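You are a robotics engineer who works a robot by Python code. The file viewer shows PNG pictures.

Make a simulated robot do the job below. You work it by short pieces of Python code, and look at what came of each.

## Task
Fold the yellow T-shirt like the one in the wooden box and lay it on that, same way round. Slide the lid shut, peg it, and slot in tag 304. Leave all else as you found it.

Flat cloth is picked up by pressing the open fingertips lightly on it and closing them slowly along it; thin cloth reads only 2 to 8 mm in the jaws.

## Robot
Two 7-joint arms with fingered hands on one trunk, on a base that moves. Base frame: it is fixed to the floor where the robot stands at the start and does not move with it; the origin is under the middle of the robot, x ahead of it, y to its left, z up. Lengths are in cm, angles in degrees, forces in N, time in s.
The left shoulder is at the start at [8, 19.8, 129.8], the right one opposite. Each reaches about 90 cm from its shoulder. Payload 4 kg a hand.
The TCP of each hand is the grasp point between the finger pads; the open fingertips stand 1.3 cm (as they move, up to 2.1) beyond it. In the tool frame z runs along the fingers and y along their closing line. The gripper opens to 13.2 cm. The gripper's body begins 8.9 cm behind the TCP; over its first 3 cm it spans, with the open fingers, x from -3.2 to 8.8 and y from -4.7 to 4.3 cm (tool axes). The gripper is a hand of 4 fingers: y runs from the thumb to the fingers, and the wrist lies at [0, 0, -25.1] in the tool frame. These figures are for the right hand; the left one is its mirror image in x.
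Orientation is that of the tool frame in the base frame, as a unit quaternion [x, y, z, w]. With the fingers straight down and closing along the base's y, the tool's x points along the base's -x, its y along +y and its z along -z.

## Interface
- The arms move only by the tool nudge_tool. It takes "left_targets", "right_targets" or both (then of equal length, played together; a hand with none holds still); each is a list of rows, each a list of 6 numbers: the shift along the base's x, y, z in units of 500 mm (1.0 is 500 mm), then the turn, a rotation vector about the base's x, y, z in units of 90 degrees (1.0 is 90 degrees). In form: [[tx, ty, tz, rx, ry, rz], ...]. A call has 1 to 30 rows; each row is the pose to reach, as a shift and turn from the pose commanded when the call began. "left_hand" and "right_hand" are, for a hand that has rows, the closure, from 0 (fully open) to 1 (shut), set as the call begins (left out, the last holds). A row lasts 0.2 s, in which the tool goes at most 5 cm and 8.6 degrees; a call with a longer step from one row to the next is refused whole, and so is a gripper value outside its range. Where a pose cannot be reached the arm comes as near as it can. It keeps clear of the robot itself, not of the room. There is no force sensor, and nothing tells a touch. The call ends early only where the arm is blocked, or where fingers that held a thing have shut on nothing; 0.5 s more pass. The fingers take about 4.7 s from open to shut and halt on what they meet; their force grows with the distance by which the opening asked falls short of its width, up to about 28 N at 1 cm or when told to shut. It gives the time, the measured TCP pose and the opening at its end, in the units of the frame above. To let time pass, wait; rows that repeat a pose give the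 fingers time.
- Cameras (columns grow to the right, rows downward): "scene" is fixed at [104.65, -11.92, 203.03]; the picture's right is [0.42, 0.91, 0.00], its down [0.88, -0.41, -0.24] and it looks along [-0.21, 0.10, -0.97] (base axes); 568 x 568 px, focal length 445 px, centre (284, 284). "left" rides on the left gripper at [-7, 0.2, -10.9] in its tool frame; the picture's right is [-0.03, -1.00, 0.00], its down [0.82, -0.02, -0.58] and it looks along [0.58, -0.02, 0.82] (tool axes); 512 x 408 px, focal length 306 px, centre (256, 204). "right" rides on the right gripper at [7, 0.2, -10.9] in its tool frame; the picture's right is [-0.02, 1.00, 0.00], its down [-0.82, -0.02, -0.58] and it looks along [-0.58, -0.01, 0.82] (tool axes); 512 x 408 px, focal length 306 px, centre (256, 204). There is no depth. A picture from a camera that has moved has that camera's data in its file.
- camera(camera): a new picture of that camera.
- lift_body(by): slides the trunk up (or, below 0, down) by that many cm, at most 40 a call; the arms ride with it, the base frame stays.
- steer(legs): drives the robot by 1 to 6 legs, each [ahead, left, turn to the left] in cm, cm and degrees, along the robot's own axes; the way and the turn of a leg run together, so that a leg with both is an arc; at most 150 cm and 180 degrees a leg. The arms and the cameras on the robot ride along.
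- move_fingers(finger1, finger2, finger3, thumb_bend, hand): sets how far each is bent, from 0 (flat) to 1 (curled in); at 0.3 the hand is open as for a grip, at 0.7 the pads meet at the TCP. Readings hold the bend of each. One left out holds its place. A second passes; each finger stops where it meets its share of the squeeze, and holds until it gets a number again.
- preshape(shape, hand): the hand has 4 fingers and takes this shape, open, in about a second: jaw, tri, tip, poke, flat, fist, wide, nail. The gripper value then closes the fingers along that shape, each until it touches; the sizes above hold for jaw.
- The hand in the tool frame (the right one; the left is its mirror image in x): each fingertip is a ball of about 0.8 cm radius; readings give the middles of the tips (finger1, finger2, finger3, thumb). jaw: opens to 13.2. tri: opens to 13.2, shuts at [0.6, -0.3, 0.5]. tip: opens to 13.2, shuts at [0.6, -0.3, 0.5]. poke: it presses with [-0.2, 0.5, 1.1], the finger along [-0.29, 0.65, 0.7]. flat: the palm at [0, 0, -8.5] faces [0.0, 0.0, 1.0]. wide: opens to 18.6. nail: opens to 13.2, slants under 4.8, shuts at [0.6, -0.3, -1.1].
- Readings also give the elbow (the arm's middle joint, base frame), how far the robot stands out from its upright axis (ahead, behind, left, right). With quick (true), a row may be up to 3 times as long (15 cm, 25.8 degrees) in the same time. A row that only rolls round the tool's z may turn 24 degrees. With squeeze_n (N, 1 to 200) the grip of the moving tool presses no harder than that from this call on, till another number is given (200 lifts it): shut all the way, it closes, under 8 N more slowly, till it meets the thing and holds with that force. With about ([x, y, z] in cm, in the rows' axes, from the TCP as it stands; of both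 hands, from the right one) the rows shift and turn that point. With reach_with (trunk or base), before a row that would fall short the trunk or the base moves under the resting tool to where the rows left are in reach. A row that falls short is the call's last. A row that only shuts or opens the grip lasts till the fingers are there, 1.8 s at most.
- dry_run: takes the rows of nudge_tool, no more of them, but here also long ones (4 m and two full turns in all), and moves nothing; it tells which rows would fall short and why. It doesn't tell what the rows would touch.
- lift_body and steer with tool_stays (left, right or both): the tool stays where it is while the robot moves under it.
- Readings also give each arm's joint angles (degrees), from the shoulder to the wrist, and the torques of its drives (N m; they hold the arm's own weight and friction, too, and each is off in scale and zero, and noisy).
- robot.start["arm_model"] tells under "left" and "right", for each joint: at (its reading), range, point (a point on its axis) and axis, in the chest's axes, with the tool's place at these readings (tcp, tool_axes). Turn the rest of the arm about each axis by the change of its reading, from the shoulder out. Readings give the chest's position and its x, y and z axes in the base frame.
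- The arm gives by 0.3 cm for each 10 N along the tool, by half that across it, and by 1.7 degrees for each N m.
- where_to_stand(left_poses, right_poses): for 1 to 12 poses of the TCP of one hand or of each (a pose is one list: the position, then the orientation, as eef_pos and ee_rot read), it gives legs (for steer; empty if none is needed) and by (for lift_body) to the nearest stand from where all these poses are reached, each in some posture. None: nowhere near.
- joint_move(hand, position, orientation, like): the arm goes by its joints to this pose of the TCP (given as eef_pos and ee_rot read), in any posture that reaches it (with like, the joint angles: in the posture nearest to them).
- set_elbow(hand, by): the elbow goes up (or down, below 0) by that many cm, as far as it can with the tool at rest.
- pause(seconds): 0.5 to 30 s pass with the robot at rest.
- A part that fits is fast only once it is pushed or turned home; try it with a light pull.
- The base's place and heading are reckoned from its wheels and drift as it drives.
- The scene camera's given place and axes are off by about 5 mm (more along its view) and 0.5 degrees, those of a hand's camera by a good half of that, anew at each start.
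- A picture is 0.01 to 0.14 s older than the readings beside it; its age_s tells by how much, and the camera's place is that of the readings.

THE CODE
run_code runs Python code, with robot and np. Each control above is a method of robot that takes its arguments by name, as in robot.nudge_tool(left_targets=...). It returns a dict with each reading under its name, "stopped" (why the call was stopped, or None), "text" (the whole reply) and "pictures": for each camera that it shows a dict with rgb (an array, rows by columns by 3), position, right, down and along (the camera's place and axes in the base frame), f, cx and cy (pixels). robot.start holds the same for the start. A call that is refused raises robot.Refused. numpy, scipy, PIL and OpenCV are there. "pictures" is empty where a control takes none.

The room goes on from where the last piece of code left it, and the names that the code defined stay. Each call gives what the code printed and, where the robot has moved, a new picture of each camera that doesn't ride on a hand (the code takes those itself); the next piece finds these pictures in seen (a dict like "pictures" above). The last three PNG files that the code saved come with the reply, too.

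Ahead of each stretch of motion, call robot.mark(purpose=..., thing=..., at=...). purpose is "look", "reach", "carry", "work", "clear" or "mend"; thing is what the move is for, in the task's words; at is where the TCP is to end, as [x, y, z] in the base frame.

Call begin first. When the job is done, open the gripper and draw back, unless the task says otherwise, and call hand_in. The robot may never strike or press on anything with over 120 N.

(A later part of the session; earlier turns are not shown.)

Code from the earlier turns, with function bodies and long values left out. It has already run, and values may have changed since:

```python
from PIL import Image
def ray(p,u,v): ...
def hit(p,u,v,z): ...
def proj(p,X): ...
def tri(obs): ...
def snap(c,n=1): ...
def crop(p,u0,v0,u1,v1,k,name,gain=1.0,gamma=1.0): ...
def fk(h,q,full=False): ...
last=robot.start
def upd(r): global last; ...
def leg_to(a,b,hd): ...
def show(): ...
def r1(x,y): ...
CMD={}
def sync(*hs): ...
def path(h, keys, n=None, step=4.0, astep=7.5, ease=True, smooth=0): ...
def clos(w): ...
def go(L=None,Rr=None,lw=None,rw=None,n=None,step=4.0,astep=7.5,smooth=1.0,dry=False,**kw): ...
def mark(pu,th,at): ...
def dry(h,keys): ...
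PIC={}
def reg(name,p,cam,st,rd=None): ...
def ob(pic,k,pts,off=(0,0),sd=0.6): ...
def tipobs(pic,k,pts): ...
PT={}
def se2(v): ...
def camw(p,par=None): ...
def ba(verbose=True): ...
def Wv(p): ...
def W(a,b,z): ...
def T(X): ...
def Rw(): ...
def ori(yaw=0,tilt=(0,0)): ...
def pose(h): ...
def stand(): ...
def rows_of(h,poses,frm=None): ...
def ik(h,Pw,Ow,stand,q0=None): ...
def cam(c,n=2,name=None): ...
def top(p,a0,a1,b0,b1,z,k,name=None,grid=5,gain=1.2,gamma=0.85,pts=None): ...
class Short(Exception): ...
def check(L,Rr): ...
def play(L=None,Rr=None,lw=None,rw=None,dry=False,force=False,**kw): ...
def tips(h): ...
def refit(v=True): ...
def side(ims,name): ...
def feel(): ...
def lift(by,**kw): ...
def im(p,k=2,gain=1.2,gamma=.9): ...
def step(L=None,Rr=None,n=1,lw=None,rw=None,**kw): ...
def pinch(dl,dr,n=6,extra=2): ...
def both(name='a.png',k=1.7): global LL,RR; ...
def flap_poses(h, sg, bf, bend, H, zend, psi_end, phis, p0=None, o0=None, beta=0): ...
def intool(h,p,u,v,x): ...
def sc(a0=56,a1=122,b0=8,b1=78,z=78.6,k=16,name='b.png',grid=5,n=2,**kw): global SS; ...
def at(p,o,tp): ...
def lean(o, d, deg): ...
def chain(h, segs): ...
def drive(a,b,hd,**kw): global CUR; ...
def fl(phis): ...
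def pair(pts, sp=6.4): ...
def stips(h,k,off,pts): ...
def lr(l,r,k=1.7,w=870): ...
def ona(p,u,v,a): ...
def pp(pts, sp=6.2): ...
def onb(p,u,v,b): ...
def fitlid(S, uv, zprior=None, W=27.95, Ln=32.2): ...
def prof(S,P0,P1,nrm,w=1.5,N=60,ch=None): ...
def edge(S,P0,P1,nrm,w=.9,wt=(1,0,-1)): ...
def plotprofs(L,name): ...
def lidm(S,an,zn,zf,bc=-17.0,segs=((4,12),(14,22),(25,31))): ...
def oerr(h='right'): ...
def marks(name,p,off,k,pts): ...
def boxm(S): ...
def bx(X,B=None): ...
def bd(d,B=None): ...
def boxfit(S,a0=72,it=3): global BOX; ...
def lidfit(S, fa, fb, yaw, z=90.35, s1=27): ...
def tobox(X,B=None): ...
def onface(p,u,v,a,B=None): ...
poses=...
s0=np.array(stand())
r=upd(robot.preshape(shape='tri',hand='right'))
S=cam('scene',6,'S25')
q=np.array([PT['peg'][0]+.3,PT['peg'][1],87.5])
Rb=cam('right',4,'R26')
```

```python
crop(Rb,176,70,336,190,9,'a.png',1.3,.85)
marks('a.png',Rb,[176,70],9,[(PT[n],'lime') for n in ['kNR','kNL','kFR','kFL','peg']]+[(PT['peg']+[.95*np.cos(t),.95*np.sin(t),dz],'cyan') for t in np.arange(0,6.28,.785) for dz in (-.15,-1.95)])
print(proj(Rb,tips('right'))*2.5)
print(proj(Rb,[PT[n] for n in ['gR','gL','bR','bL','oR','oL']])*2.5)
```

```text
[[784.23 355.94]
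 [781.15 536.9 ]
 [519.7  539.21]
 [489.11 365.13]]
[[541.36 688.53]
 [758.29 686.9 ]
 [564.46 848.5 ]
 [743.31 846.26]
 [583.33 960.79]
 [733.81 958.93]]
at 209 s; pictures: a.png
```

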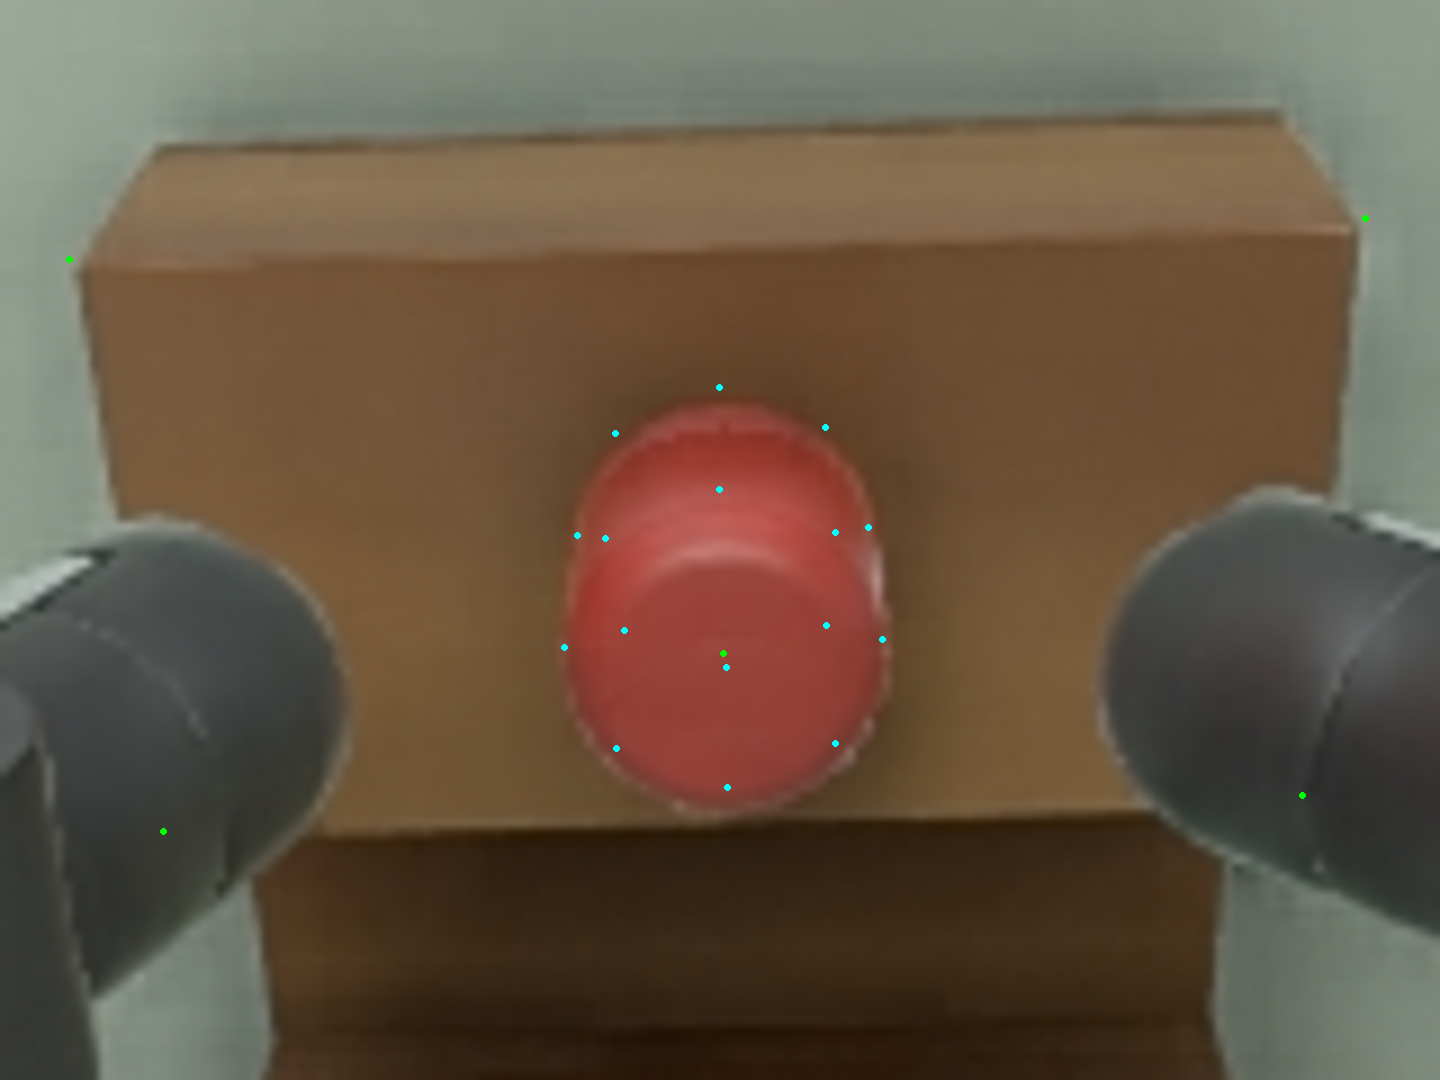

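```python
ob('R26',9,{'kNR':(76,271),'kNL':(1360,229),'peg':(727,668)},(176,70),sd=.5)
ob('R26',2.5,{'gR':(543,690),'gL':(758,688),'bR':(566,849),'bL':(744,846),'oR':(584,960),'oL':(735,957)},sd=.7)
stips('left',16,(325,100),{0:(553,368),1:(402,497)})
refit(False);print(PT['peg'],PT['kNR'],PT['kNL'],PT['bR'],PT['bL'],PT['H'])
tf=np.array([-1.8,0.03,.52])
q,o=at([PT['peg'][0],PT['peg'][1],PT['peg'][2]-.9],ori(0),tf)
mark('reach','peg',q)
go(Rr=[(q+[.2,0,2.3],o),(q,o)],n=6)
feel()
Rb=cam('right',4,'R27');crop(Rb,176,90,336,290,6,'a.png',1.3,.85)
marks('a.png',Rb,[176,90],6,[(X,'yellow') for X in tips('right')]+[(PT['peg']+[.95*np.cos(t),.95*np.sin(t),dz],'cyan') for t in np.arange(0,6.28,.785) for dz in (-.15,-1.95)])
```

```text
cost 54.94485198310192 zt [78.19] +- 0.12453364529109169
[ 67.62 -44.2   83.16] [ 65.75 -48.19  81.17] [ 65.66 -40.27  81.37] [ 80.6  -46.66  86.57] [ 80.72 -41.71  86.5 ] [ 65.01 -17.91  90.11]
left cmd [59.18 19.52 95.96] is [59.19 19.51 95.96] tipz [94.33 94.27 96.75 96.72] w 4.5 tq [-0.6, 4.12, 10.91, 5.66, 0.2, 0.42, 0.03] ft [ 2.92  0.44  2.91  0.51 -2.99  0.51 -3.03  0.58]
right cmd [ 65.82 -44.23  82.78] is [ 65.79 -44.22  82.77] tipz [82.17 82.32 82.3  82.2 ] w 3.35 tq [-0.12, 8.83, 5.89, 6.08, 0.07, 0.08, -0.29] ft [ 2.36  0.59  2.58  0.45 -2.44  0.48 -2.47  0.57]
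at 211 s; pictures: scene, a.png
```

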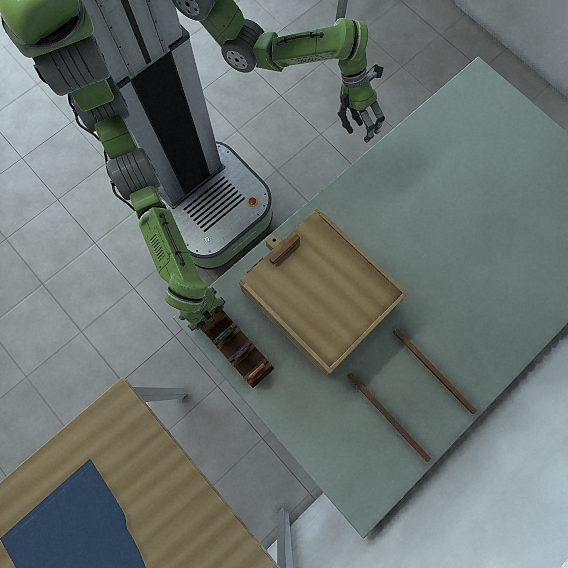

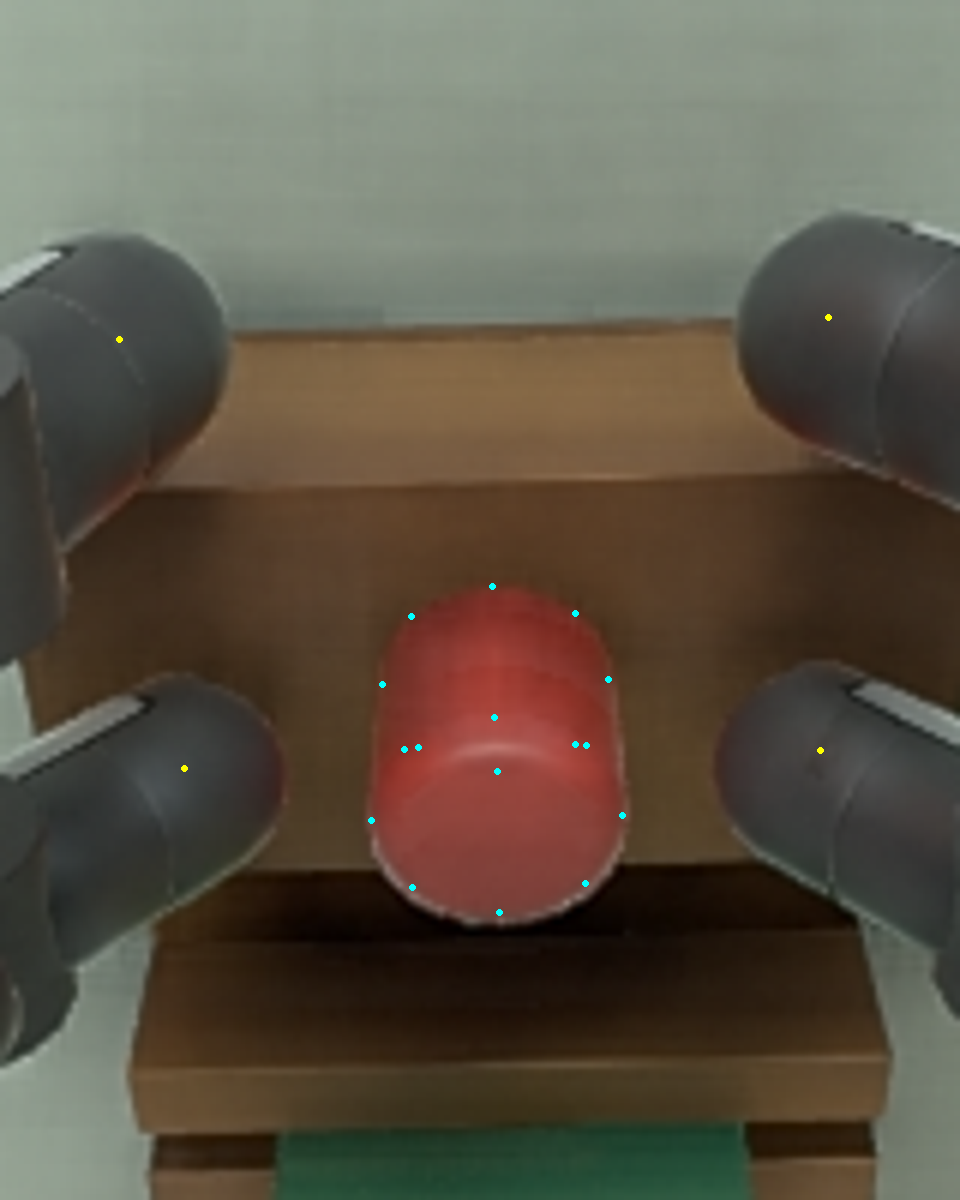

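```python
p,o=CMD['right']
mark('reach','peg',p)
play(None,[(p,o)],rw=1.3)
feel();print(last['right_fingertips'],last['right_bend'])
Rb=cam('right',4,'R28');crop(Rb,176,90,336,290,6,'a.png',1.3,.85)
```

```text
left cmd [59.18 19.52 95.96] is [59.18 19.52 95.97] tipz [94.34 94.28 96.76 96.73] w 4.5 tq [-0.56, 4.49, 10.75, 5.62, 0.18, 0.45, 0.02] ft [ 2.92  0.44  2.91  0.51 -2.99  0.51 -3.03  0.58]
right cmd [ 65.82 -44.23  82.78] is [ 65.79 -44.21  82.81] tipz [82.22 82.1  82.19 82.33] w 1.27 tq [0.12, 8.77, 5.76, 5.46, 0.08, 0.12, -0.31] ft [ 1.45  0.58  1.6   0.71 -1.54  0.63 -1.56  0.48]
[[1.8, 1.45, 0.58], [-1.79, 1.6, 0.71], [-1.86, -1.54, 0.63], [1.8, -1.56, 0.48]] [0.66, 0.65, 0.65, 0.66]
at 213 s; pictures: scene, a.png
```

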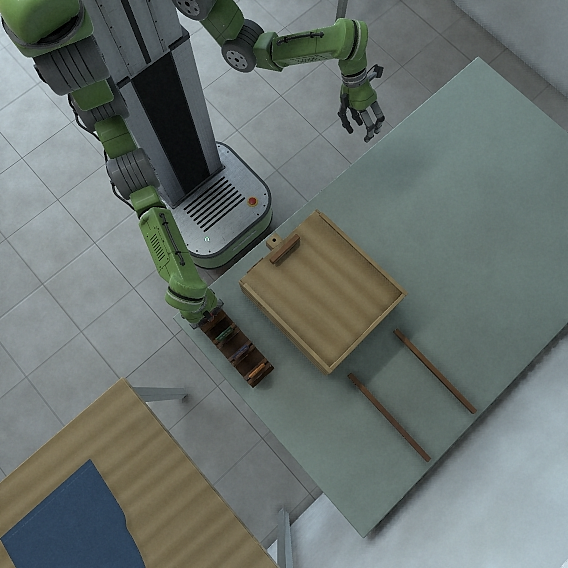

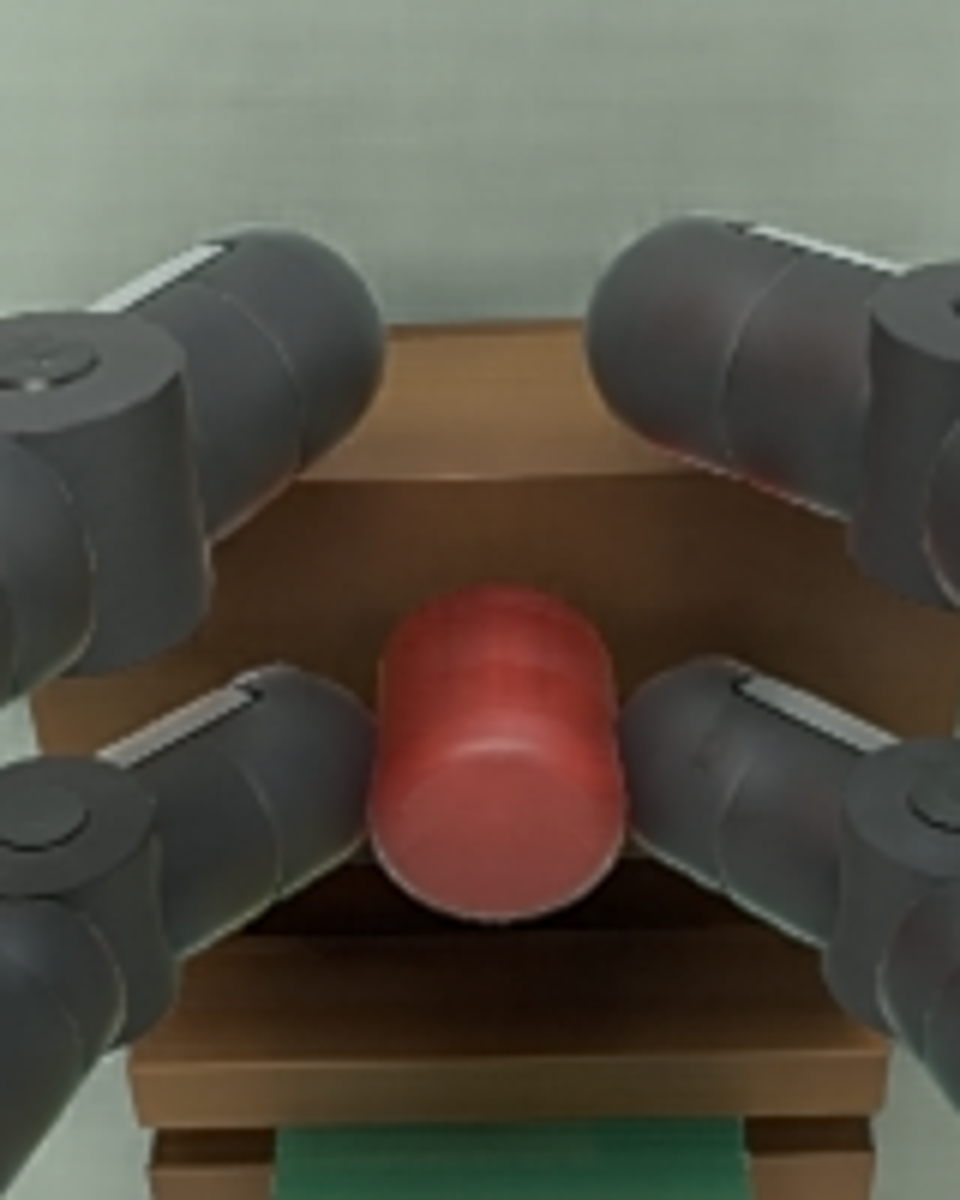

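```python
p,o=CMD['right']
mark('carry','peg',p+[0,0,5.5])
play(None,[(p+[0,0,z],o) for z in (.4,1.1,2.0,3.0,4.2,5.5)])
feel()
Rb=cam('right',4,'R29');crop(Rb,176,60,336,290,6,'a.png',1.3,.85)
```

```text
left cmd [59.18 19.52 95.96] is [59.17 19.52 95.97] tipz [94.34 94.28 96.76 96.73] w 4.5 tq [-0.77, 4.54, 11.05, 5.36, 0.17, 0.45, 0.01] ft [ 2.92  0.44  2.91  0.51 -2.99  0.51 -3.03  0.58]
right cmd [ 65.82 -44.23  88.28] is [ 65.79 -44.21  88.3 ] tipz [87.71 87.82 87.79 87.82] w 1.35 tq [-0.47, 10.02, 6.13, 5.2, 0.1, 0.07, -0.3] ft [ 1.45  0.58  1.46  0.48 -1.63  0.52 -1.56  0.48]
at 214 s; pictures: scene, a.png
```

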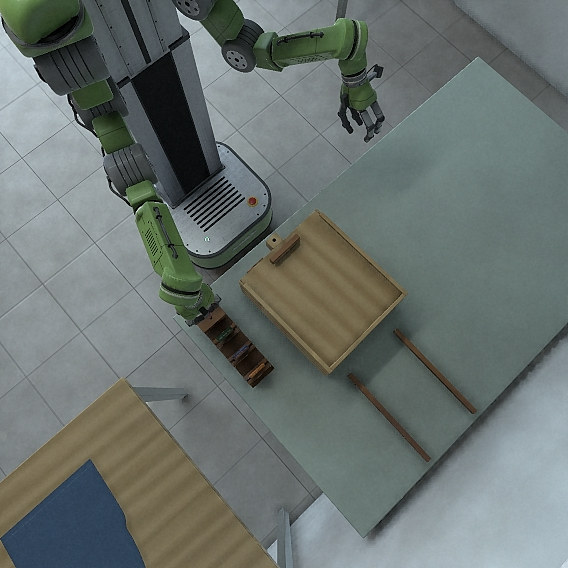

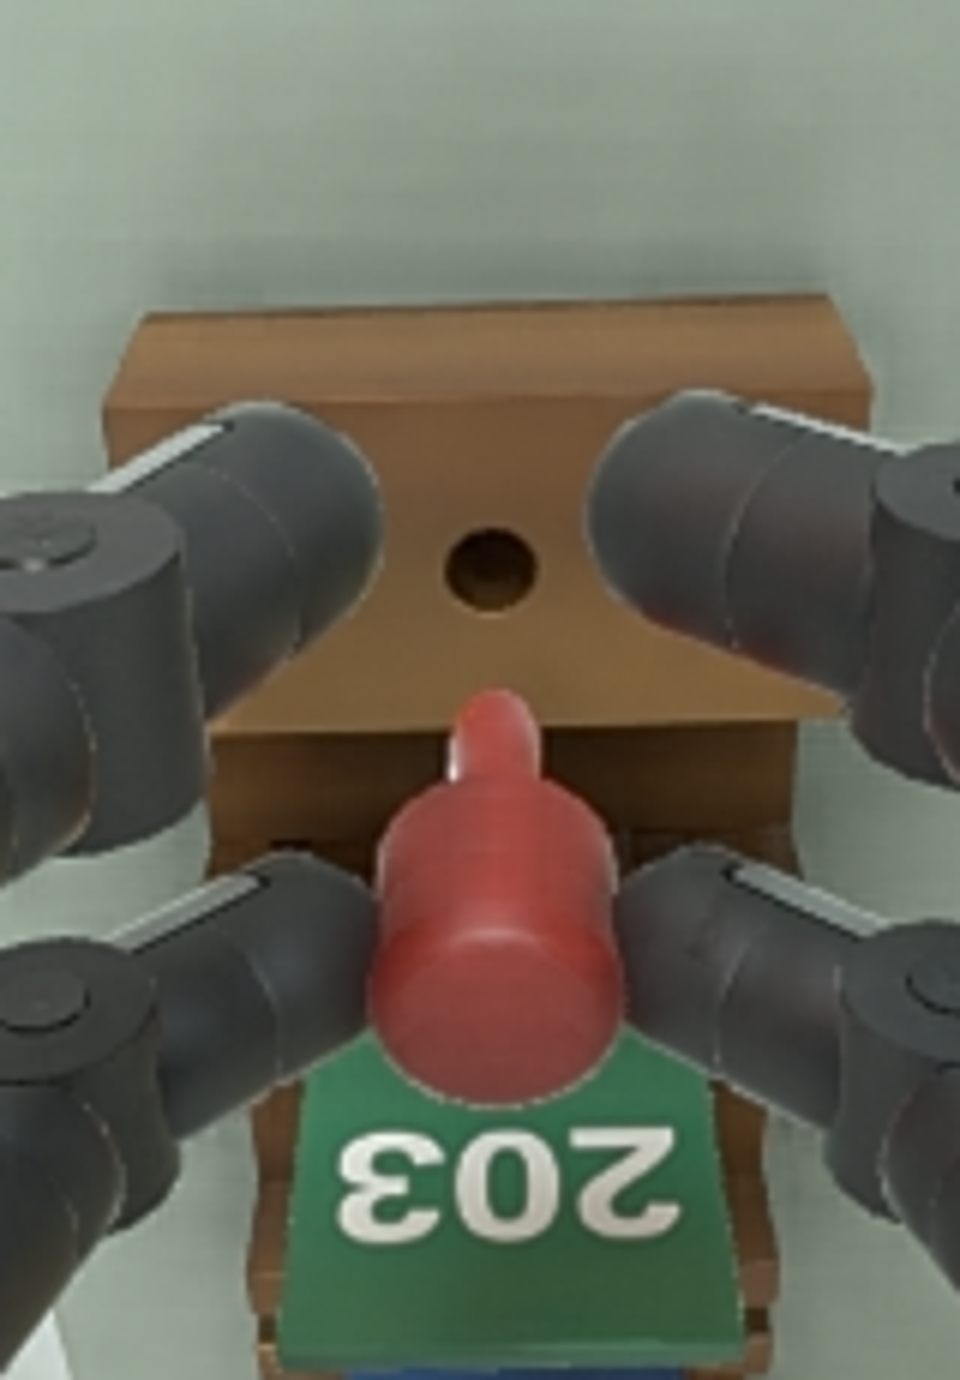

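```python
p,o=CMD['right']
Hk=hit(Rb,176+491/6,60+570/6,81.2);print('rack hole',Hk,'in tool',o.inv().apply(Hk-pose('right')[0]))
# shaft tip, on the peg's axis
u,v=176+495/6,60+715/6;o_,d_=ray(Rb,u,v);X=o_+d_*(Hk[0]-o_[0])/d_[0];print('tip',X,'below TCP',pose('right')[0][2]-X[2])
offp=pose('right')[0]-Hk;offp[2]=82.8-81.2;print(offp)
q=PT['H']+offp+[0,0,3.9]
mark('carry','peg',q)
go(Rr=[(p+[-.7,2,4.5],o),(np.array([63.4,-34,96.6]),o),(np.array([63.2,-22,96.8]),o),(q,o)],n=14)
feel()
Rb=cam('right',4,'R30');crop(Rb,176,60,336,290,6,'a.png',1.3,.85)
P=pose('right')[0]
marks('a.png',Rb,[176,60],6,[(np.r_[(P-offp)[:2],PT['H'][2]]+[.5*np.cos(t),.5*np.sin(t),0],'cyan') for t in np.arange(0,6.28,.785)])
im(Rb,2.5).save('b.png')
```

```text
rack hole [ 67.67 -44.19  81.2 ] in tool [-1.89  0.01  7.1 ]
tip [ 67.67 -44.17  84.3 ] below TCP 3.998362558727635
[-1.89 -0.01  1.6 ]
left cmd [59.18 19.52 95.96] is [59.18 19.57 95.95] tipz [94.32 94.26 96.74 96.71] w 4.5 tq [-0.69, 4.4, 10.99, 5.59, 0.19, 0.44, 0.0] ft [ 2.92  0.44  2.91  0.51 -2.99  0.51 -3.03  0.58]
right cmd [ 63.12 -17.92  95.61] is [ 63.09 -17.9   95.66] tipz [95.07 95.18 95.22 95.18] w 1.3 tq [0.45, 8.14, 6.1, 5.66, 0.09, 0.25, -0.29] ft [ 1.45  0.58  1.46  0.48 -1.54  0.45 -1.56  0.48]
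at 218 s; pictures: scene, a.png, b.png
```

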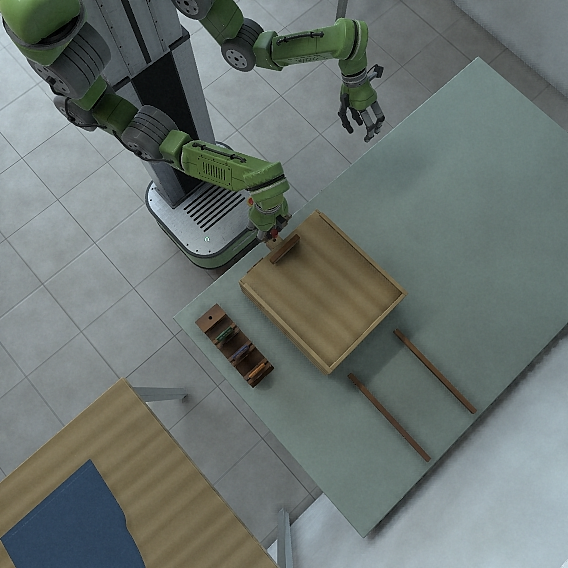

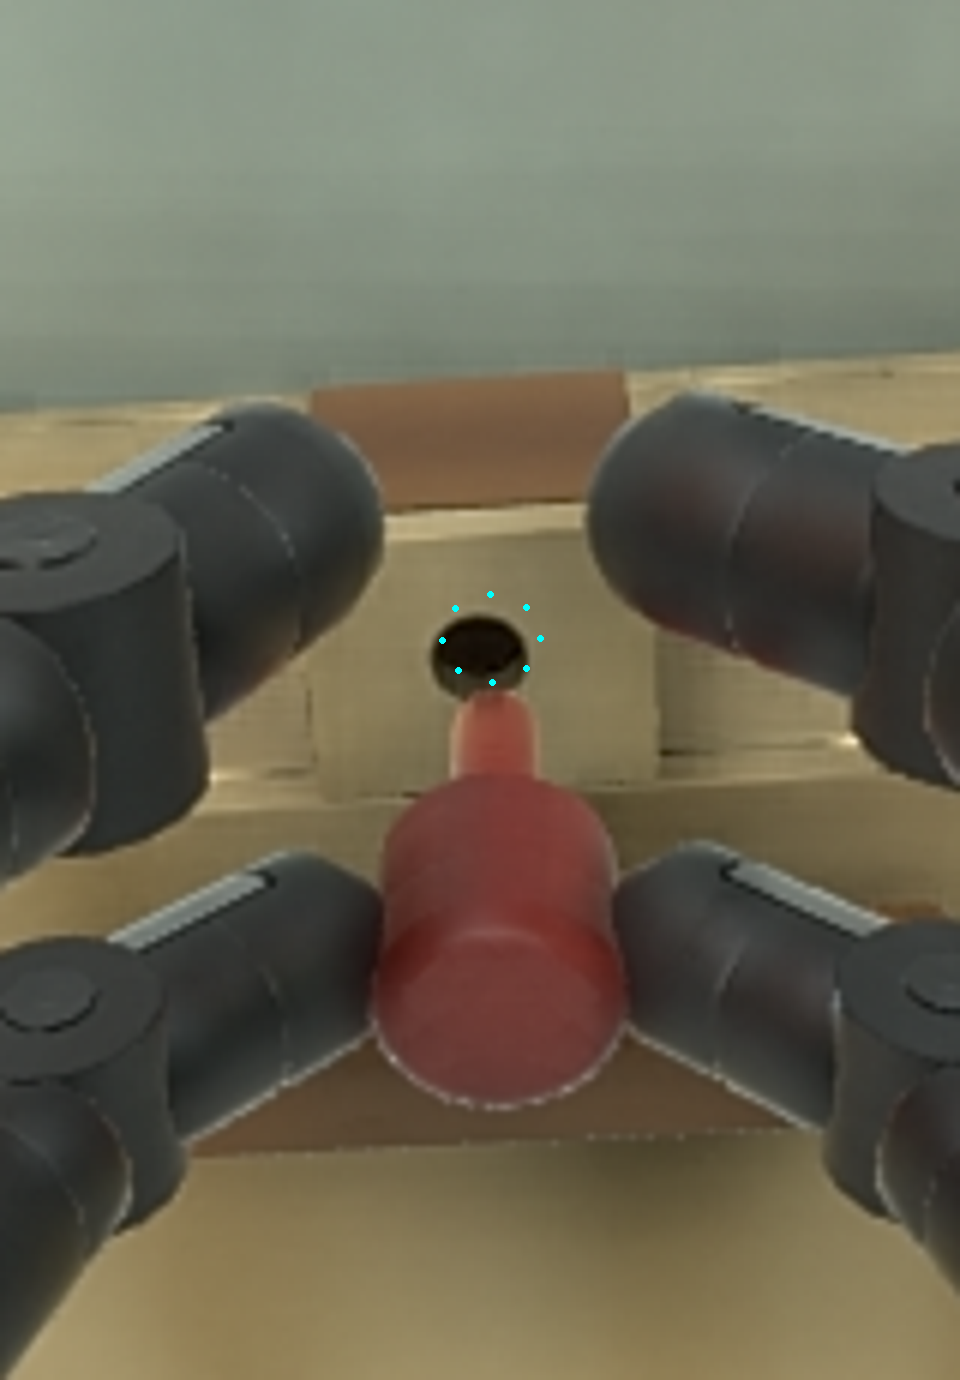

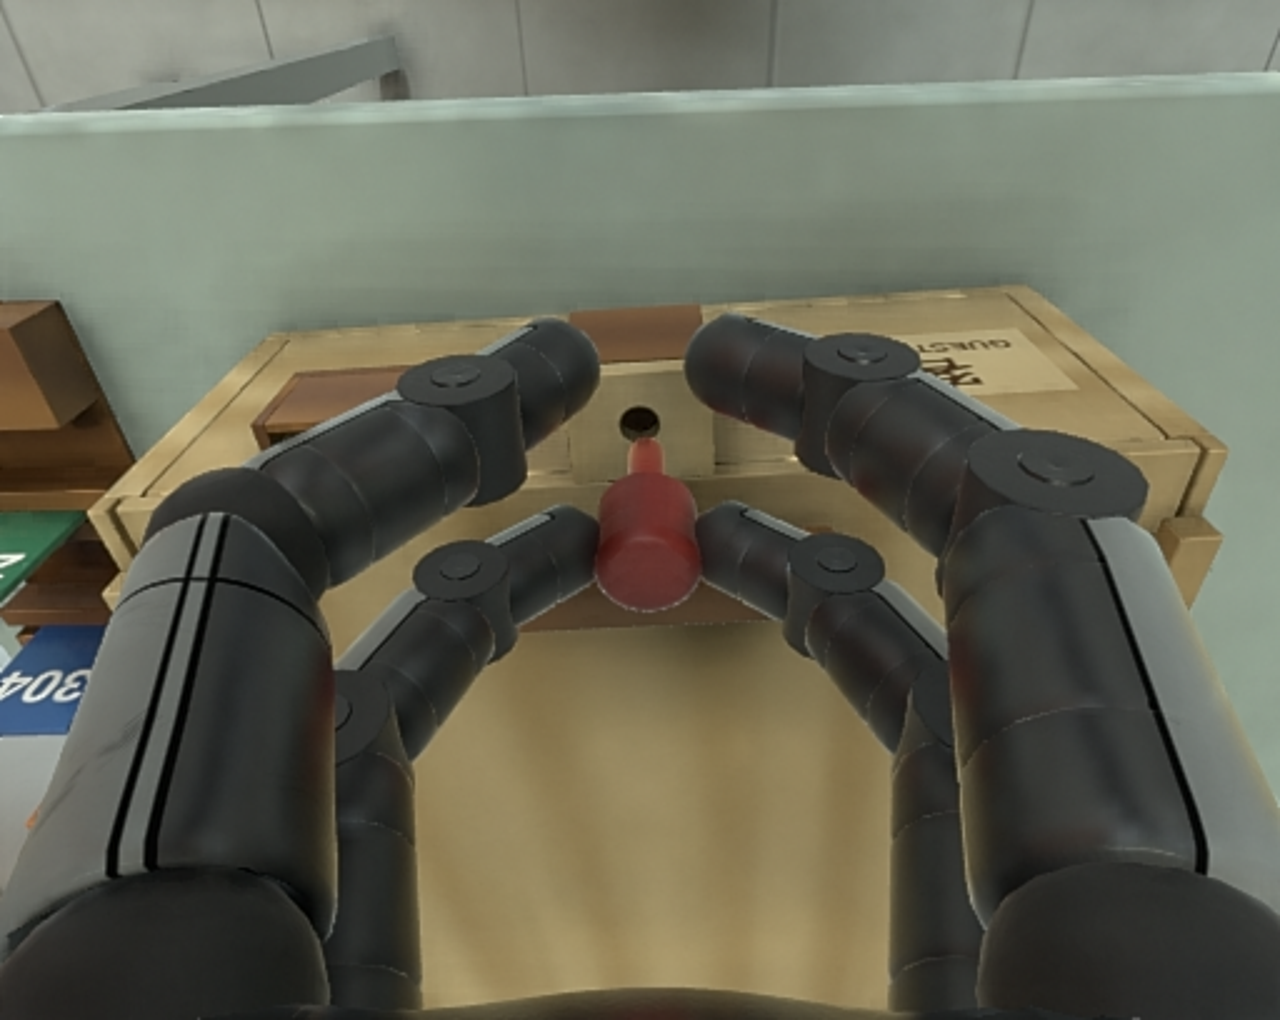

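```python
for z in (89.9,90.1,90.3):print(z,hit(Rb,176+480/6,60+658/6,z))
f1=hit(Rb,272/2.5,335/2.5,78.19);f2=hit(Rb,1027/2.5,286/2.5,78.19);print(f1,f2,np.degrees(np.arctan2(f1[0]-f2[0],f2[1]-f1[1])))
print('hole from foot',(f1+f2)/2+bd([-1.68,0,0]))
print(tri([(Rb,176+480/6,60+658/6),(camw(PIC['S24']),140+1074/8,220+161/8)]))
print('axis',pose('right')[0]-offp)
crop(Rb,226,130,286,200,16,'a.png',2.2,.7)
```

```text
89.9 [ 65.31 -18.01  89.9 ]
90.1 [ 65.2  -18.01  90.1 ]
90.3 [ 65.09 -18.01  90.3 ]
[ 67.35 -32.53  78.19] [66.21 -3.4  78.19] 2.236857692524629
hole from foot [ 65.1  -18.03  78.19]
(array([ 65.08, -17.99,  90.33]), [array([0.3, 0.1]), array([-0.1,  0. ])])
axis [ 64.98 -17.89  94.06]
at 218 s; pictures: a.png
```

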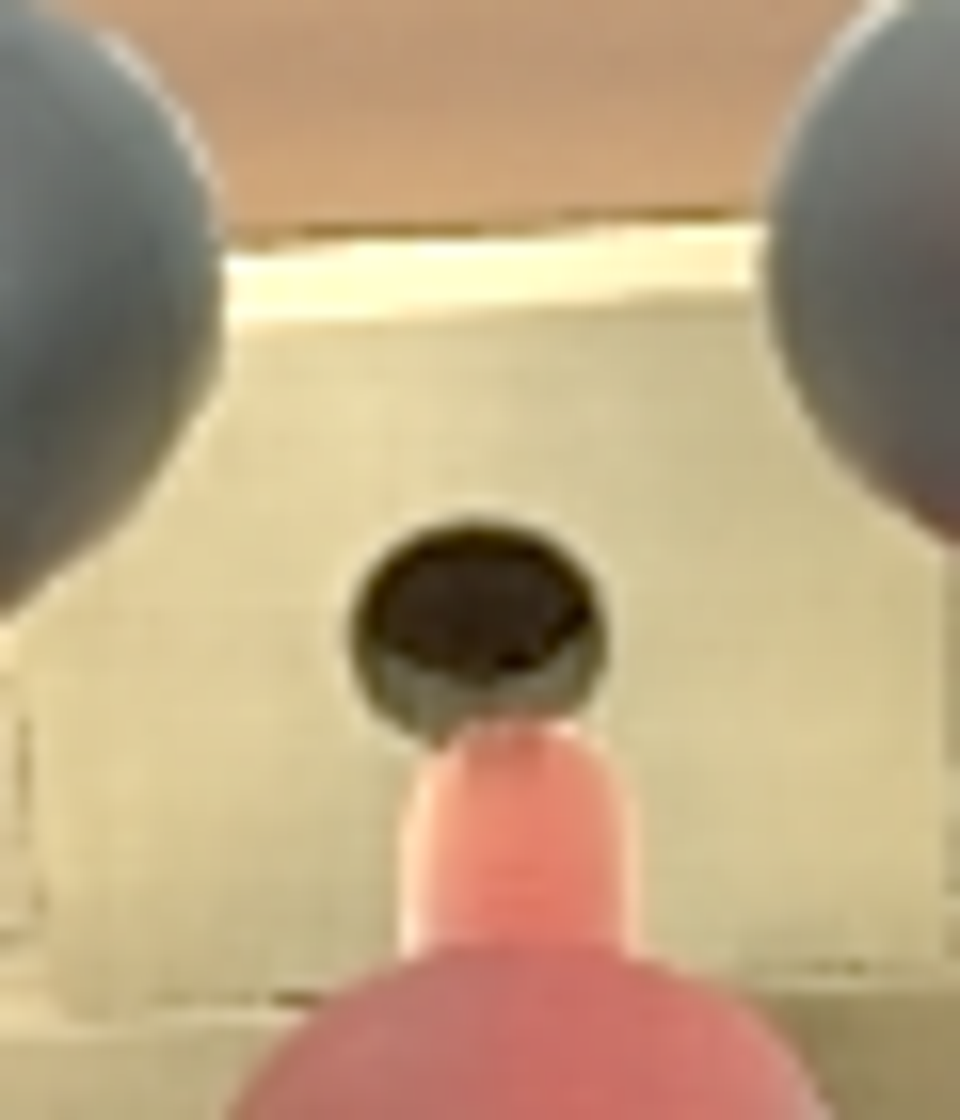

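```python
p,o=CMD['right'];p=p+[.13,-.13,0]
mark('work','peg',[p[0],p[1],91.85])
play(None,[(p+[0,0,z],o) for z in (-.4,-.9,-1.4,-1.9)])
feel()
Rb=cam('right',4,'R31');crop(Rb,206,110,306,260,8,'a.png',1.6,.8)
```

```text
left cmd [59.18 19.52 95.96] is [59.18 19.58 95.93] tipz [94.3  94.24 96.72 96.69] w 4.5 tq [-0.64, 4.7, 11.01, 5.59, 0.2, 0.43, 0.02] ft [ 2.92  0.44  2.91  0.51 -2.99  0.51 -3.03  0.58]
right cmd [ 63.25 -18.05  93.71] is [ 63.23 -18.03  93.7 ] tipz [93.11 93.22 93.26 93.22] w 1.3 tq [0.19, 8.1, 6.31, 5.6, 0.08, 0.24, -0.28] ft [ 1.45  0.58  1.46  0.48 -1.54  0.45 -1.56  0.48]
at 219 s; pictures: scene, a.png
```

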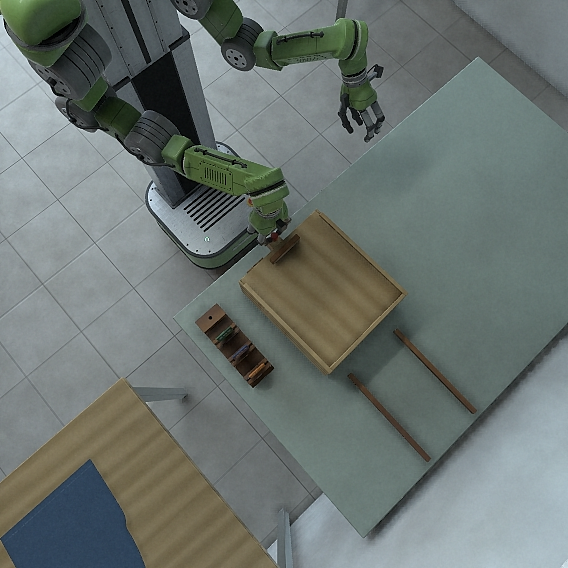

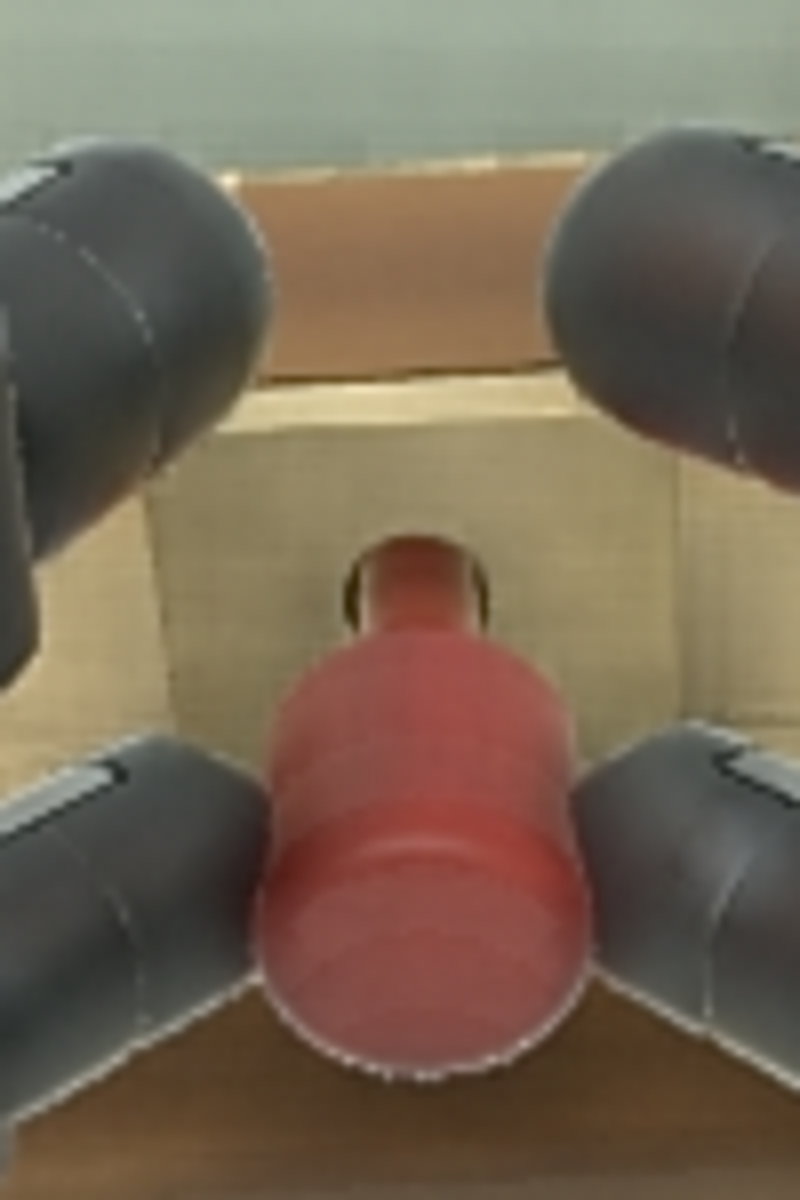

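```python
p,o=CMD['right']
mark('work','peg',[p[0],p[1],91.65])
play(None,[(p+[0,0,z],o) for z in (-.6,-1.2,-1.7,-2.06)])
feel()
Rc=cam('right',4,'R32');side([Image.open('a.png').copy(),(crop(Rc,206,110,306,260,8,'b.png',1.6,.8),Image.open('b.png').copy())[1]],'b.png')
```

```text
left cmd [59.18 19.52 95.96] is [59.14 19.6  95.96] tipz [94.33 94.27 96.76 96.72] w 4.5 tq [-0.93, 4.69, 10.97, 5.25, 0.12, 0.44, 0.01] ft [ 2.92  0.44  2.91  0.51 -2.99  0.51 -3.03  0.58]
right cmd [ 63.25 -18.05  91.65] is [ 63.21 -17.98  91.81] tipz [91.21 91.15 91.38 91.32] w 1.25 tq [-0.19, 7.13, 4.89, 4.61, 0.02, 0.2, -0.34] ft [ 1.45  0.58  1.48  0.67 -1.54  0.45 -1.56  0.48]
at 220 s; pictures: scene, b.png
```

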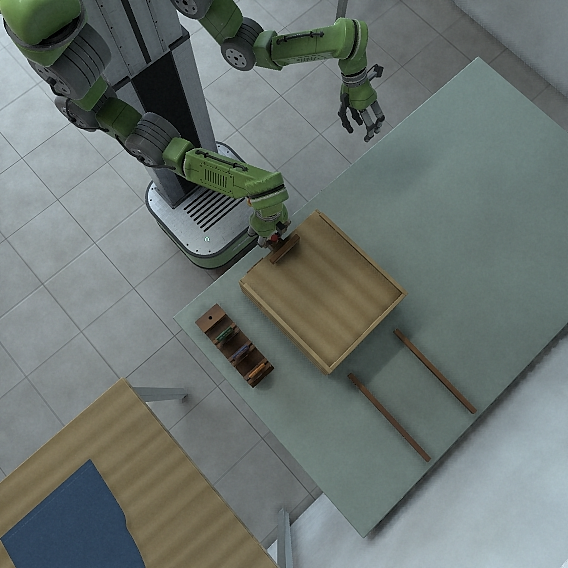

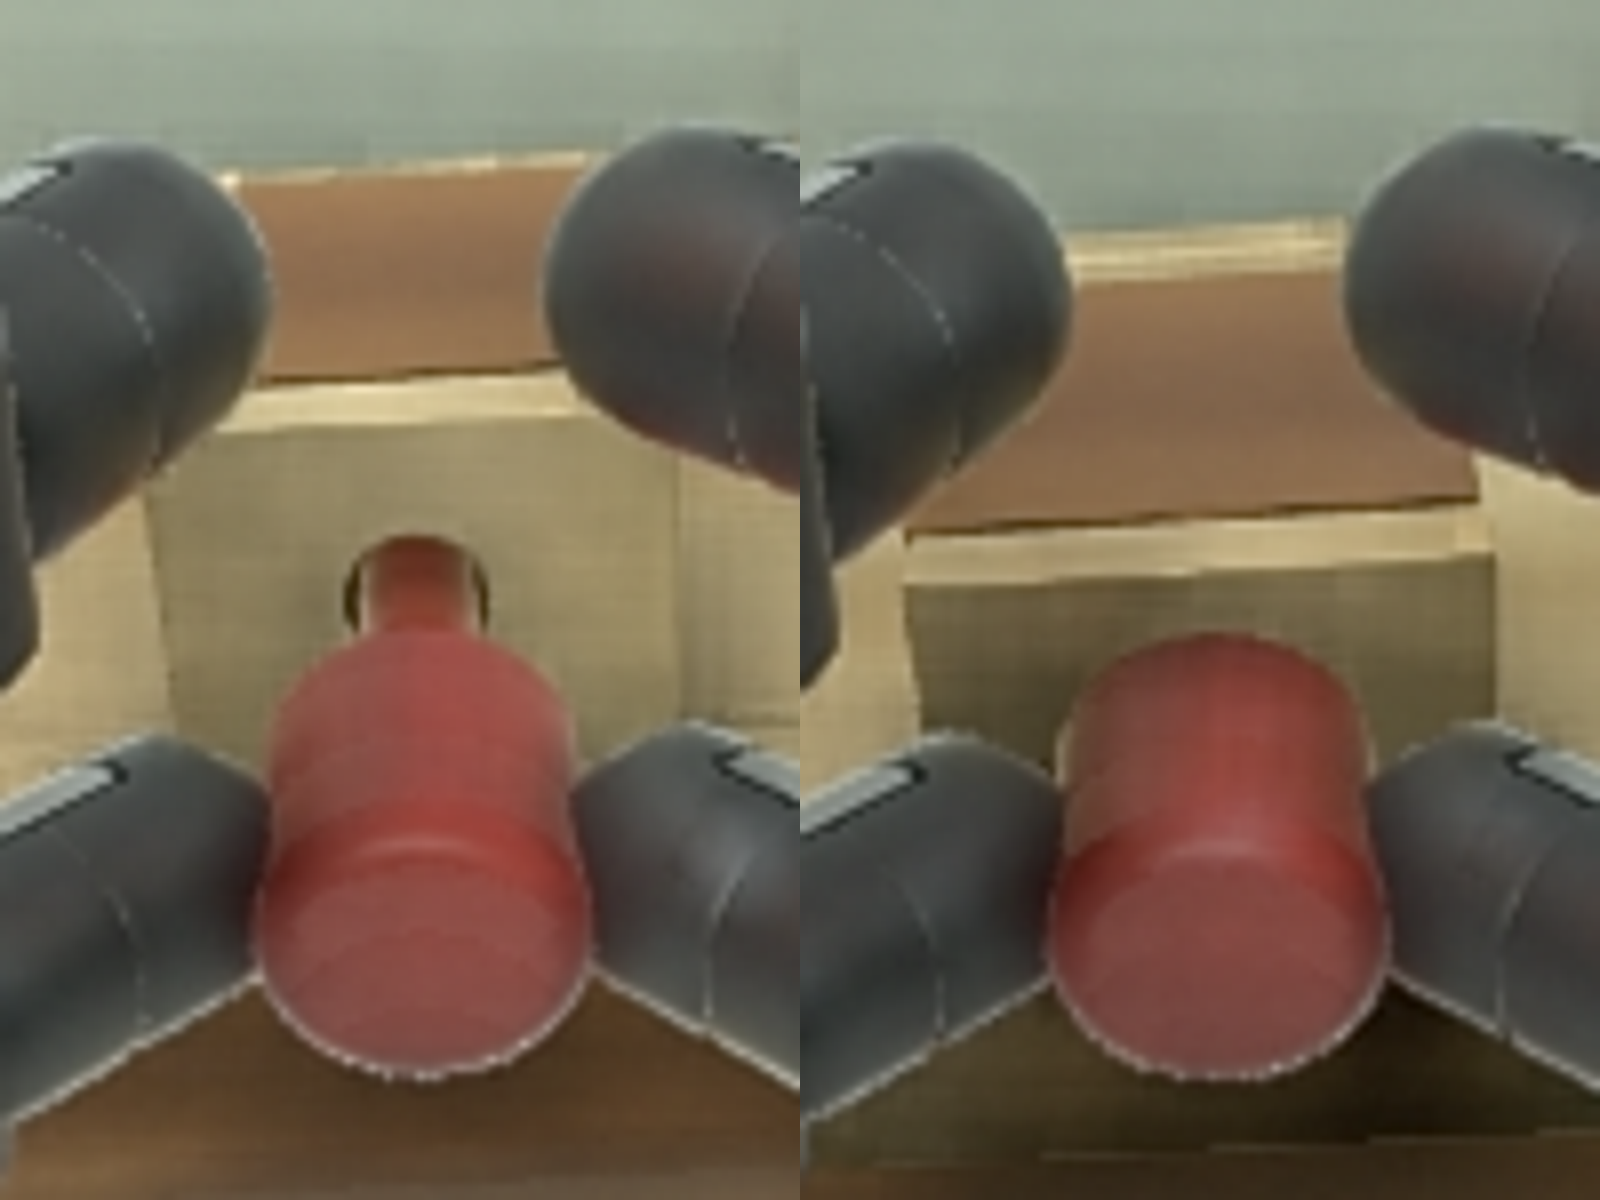

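```python
p,o=CMD['right']
mark('clear','peg',p+[0,0,3.5])
play(None,[(p+[0,0,.1],o)],rw=2.9)
tagc=(PT['bR']+PT['bL'])/2
q=np.array([tagc[0],tagc[1]-.15,90.0])
K=[(p+[0,0,2.2],o),(p+[1,-2,5],ori(6)),(np.array([72,-32,97]),ori(45)),(np.array([80,-43,94]),ori(86)),(q,ori(90))]
go(Rr=K,dry=True)
play(None,[(p+[0,0,1.2],o),(p+[0,0,3.2],o)])
Rc=cam('right',3,'R33');crop(Rc,176,60,336,290,4,'a.png',1.3,.85)
mark('reach','tag 304',q)
go(Rr=K[1:])
feel()
Rb=cam('right',4,'R34');im(Rb,2.5).save('b.png')
```

```text
17 rows: every row is in reach
left cmd [59.18 19.52 95.96] is [59.19 19.51 95.96] tipz [94.33 94.27 96.75 96.72] w 4.5 tq [-0.78, 4.39, 11.13, 5.55, 0.22, 0.42, 0.02] ft [ 2.92  0.44  2.91  0.51 -2.99  0.51 -3.03  0.58]
right cmd [ 80.66 -44.33  90.  ] is [ 80.69 -44.25  90.03] tipz [89.5  89.5  89.49 89.51] w 2.9 tq [-0.45, 17.23, 6.17, 5.76, 0.05, 0.22, -0.21] ft [ 2.25  0.54  2.21  0.54 -2.24  0.53 -2.29  0.51]
at 226 s; pictures: scene, a.png, b.png
```

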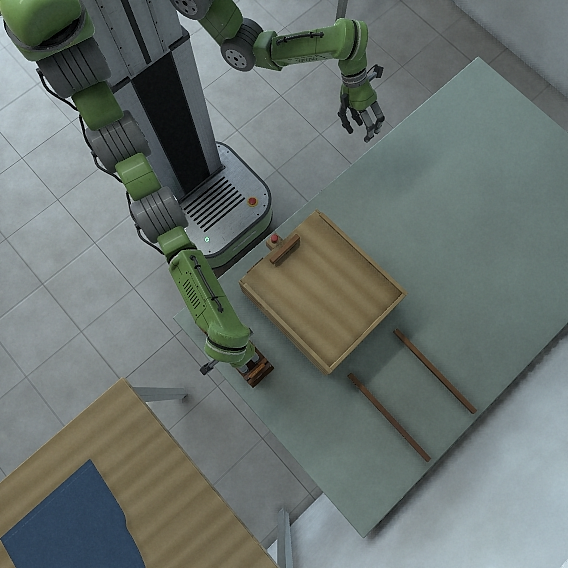

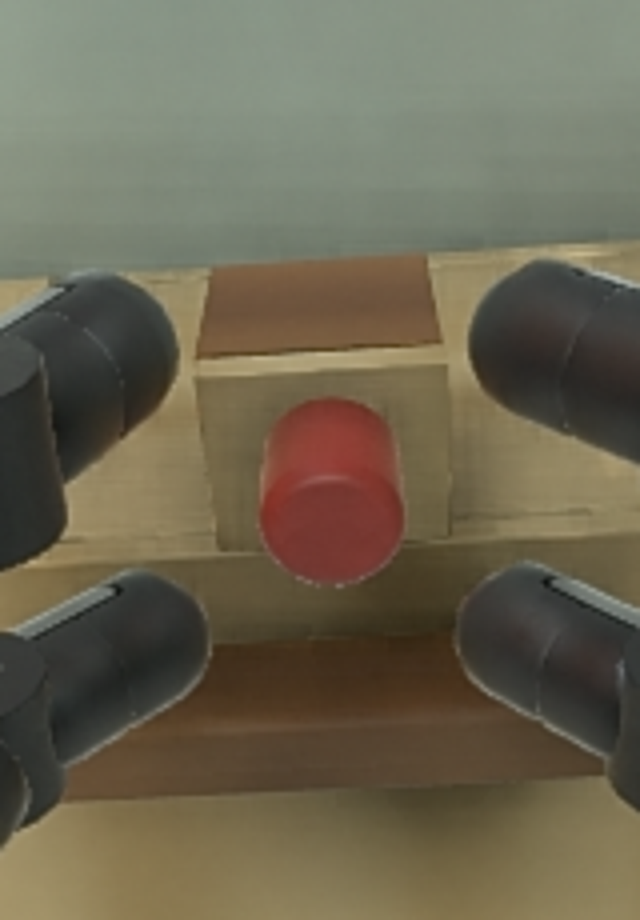

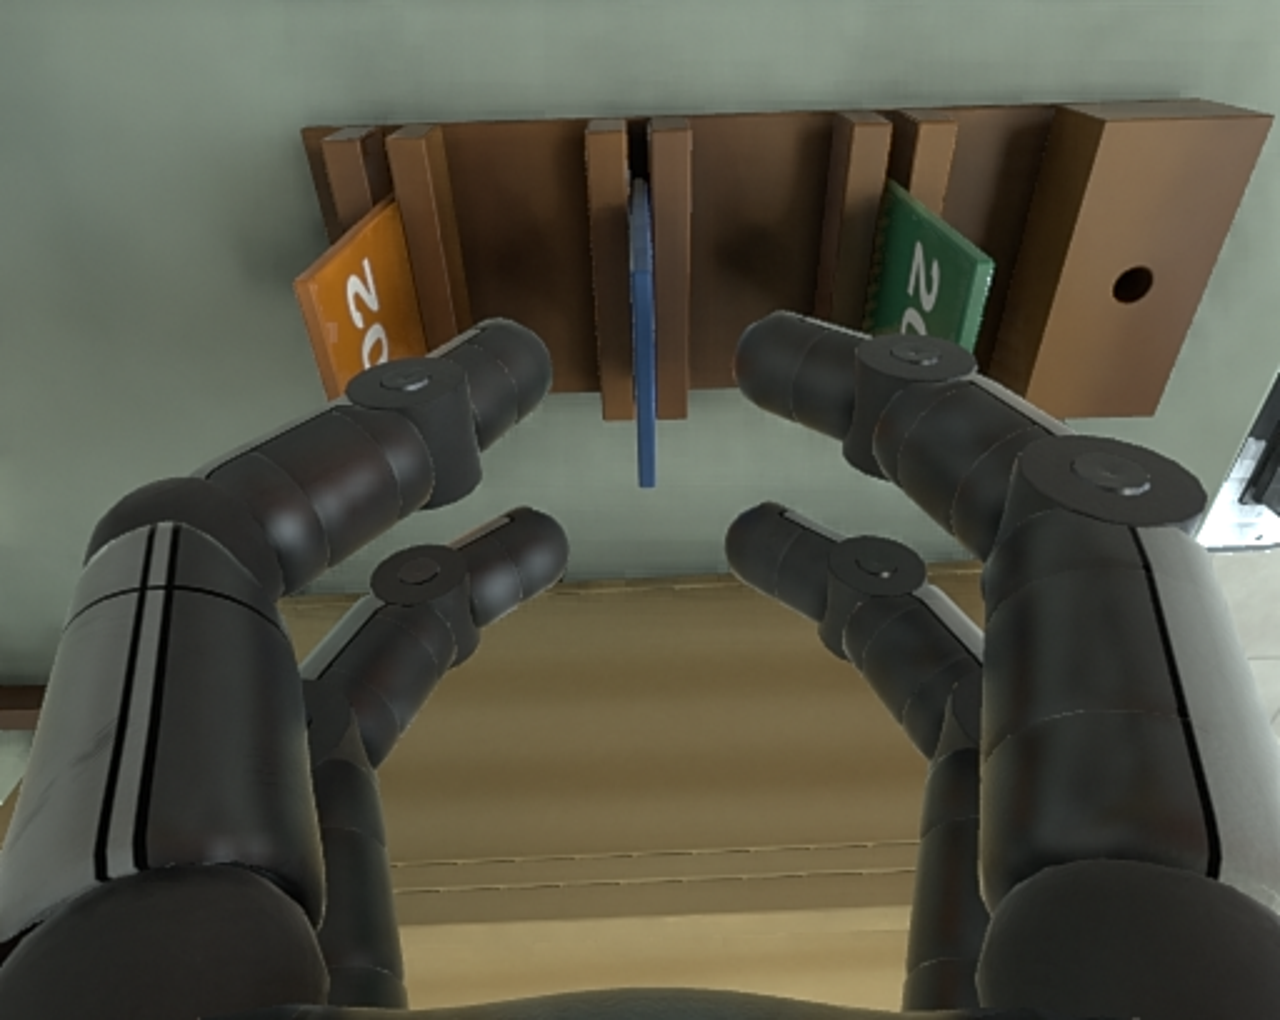

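```python
print(proj(Rb,[PT['bR'],PT['bL'],PT['gR'],PT['oR'],PT['kNR'],PT['kFR'],PT['kNL']])*2.5)
print(hit(Rb,642/2.5,274/2.5,86.53),hit(Rb,647/2.5,486/2.5,86.53),pose('right')[0],tips('right'))
crop(Rb,226,40,286,200,8,'a.png',1.8,.75)
```

```text
[[ 644.94  269.52]
 [ 644.25  485.71]
 [ 986.15  261.11]
 [ 305.14  281.07]
 [1273.39  114.63]
 [1105.83  120.15]
 [1159.1   418.55]]
[ 80.66 -46.56  86.53] [ 80.66 -41.72  86.53] [ 80.69 -44.25  90.03] [[ 78.44 -46.03  89.5 ]
 [ 78.48 -42.43  89.5 ]
 [ 82.93 -42.44  89.49]
 [ 82.98 -46.06  89.51]]
at 226 s; pictures: a.png
```

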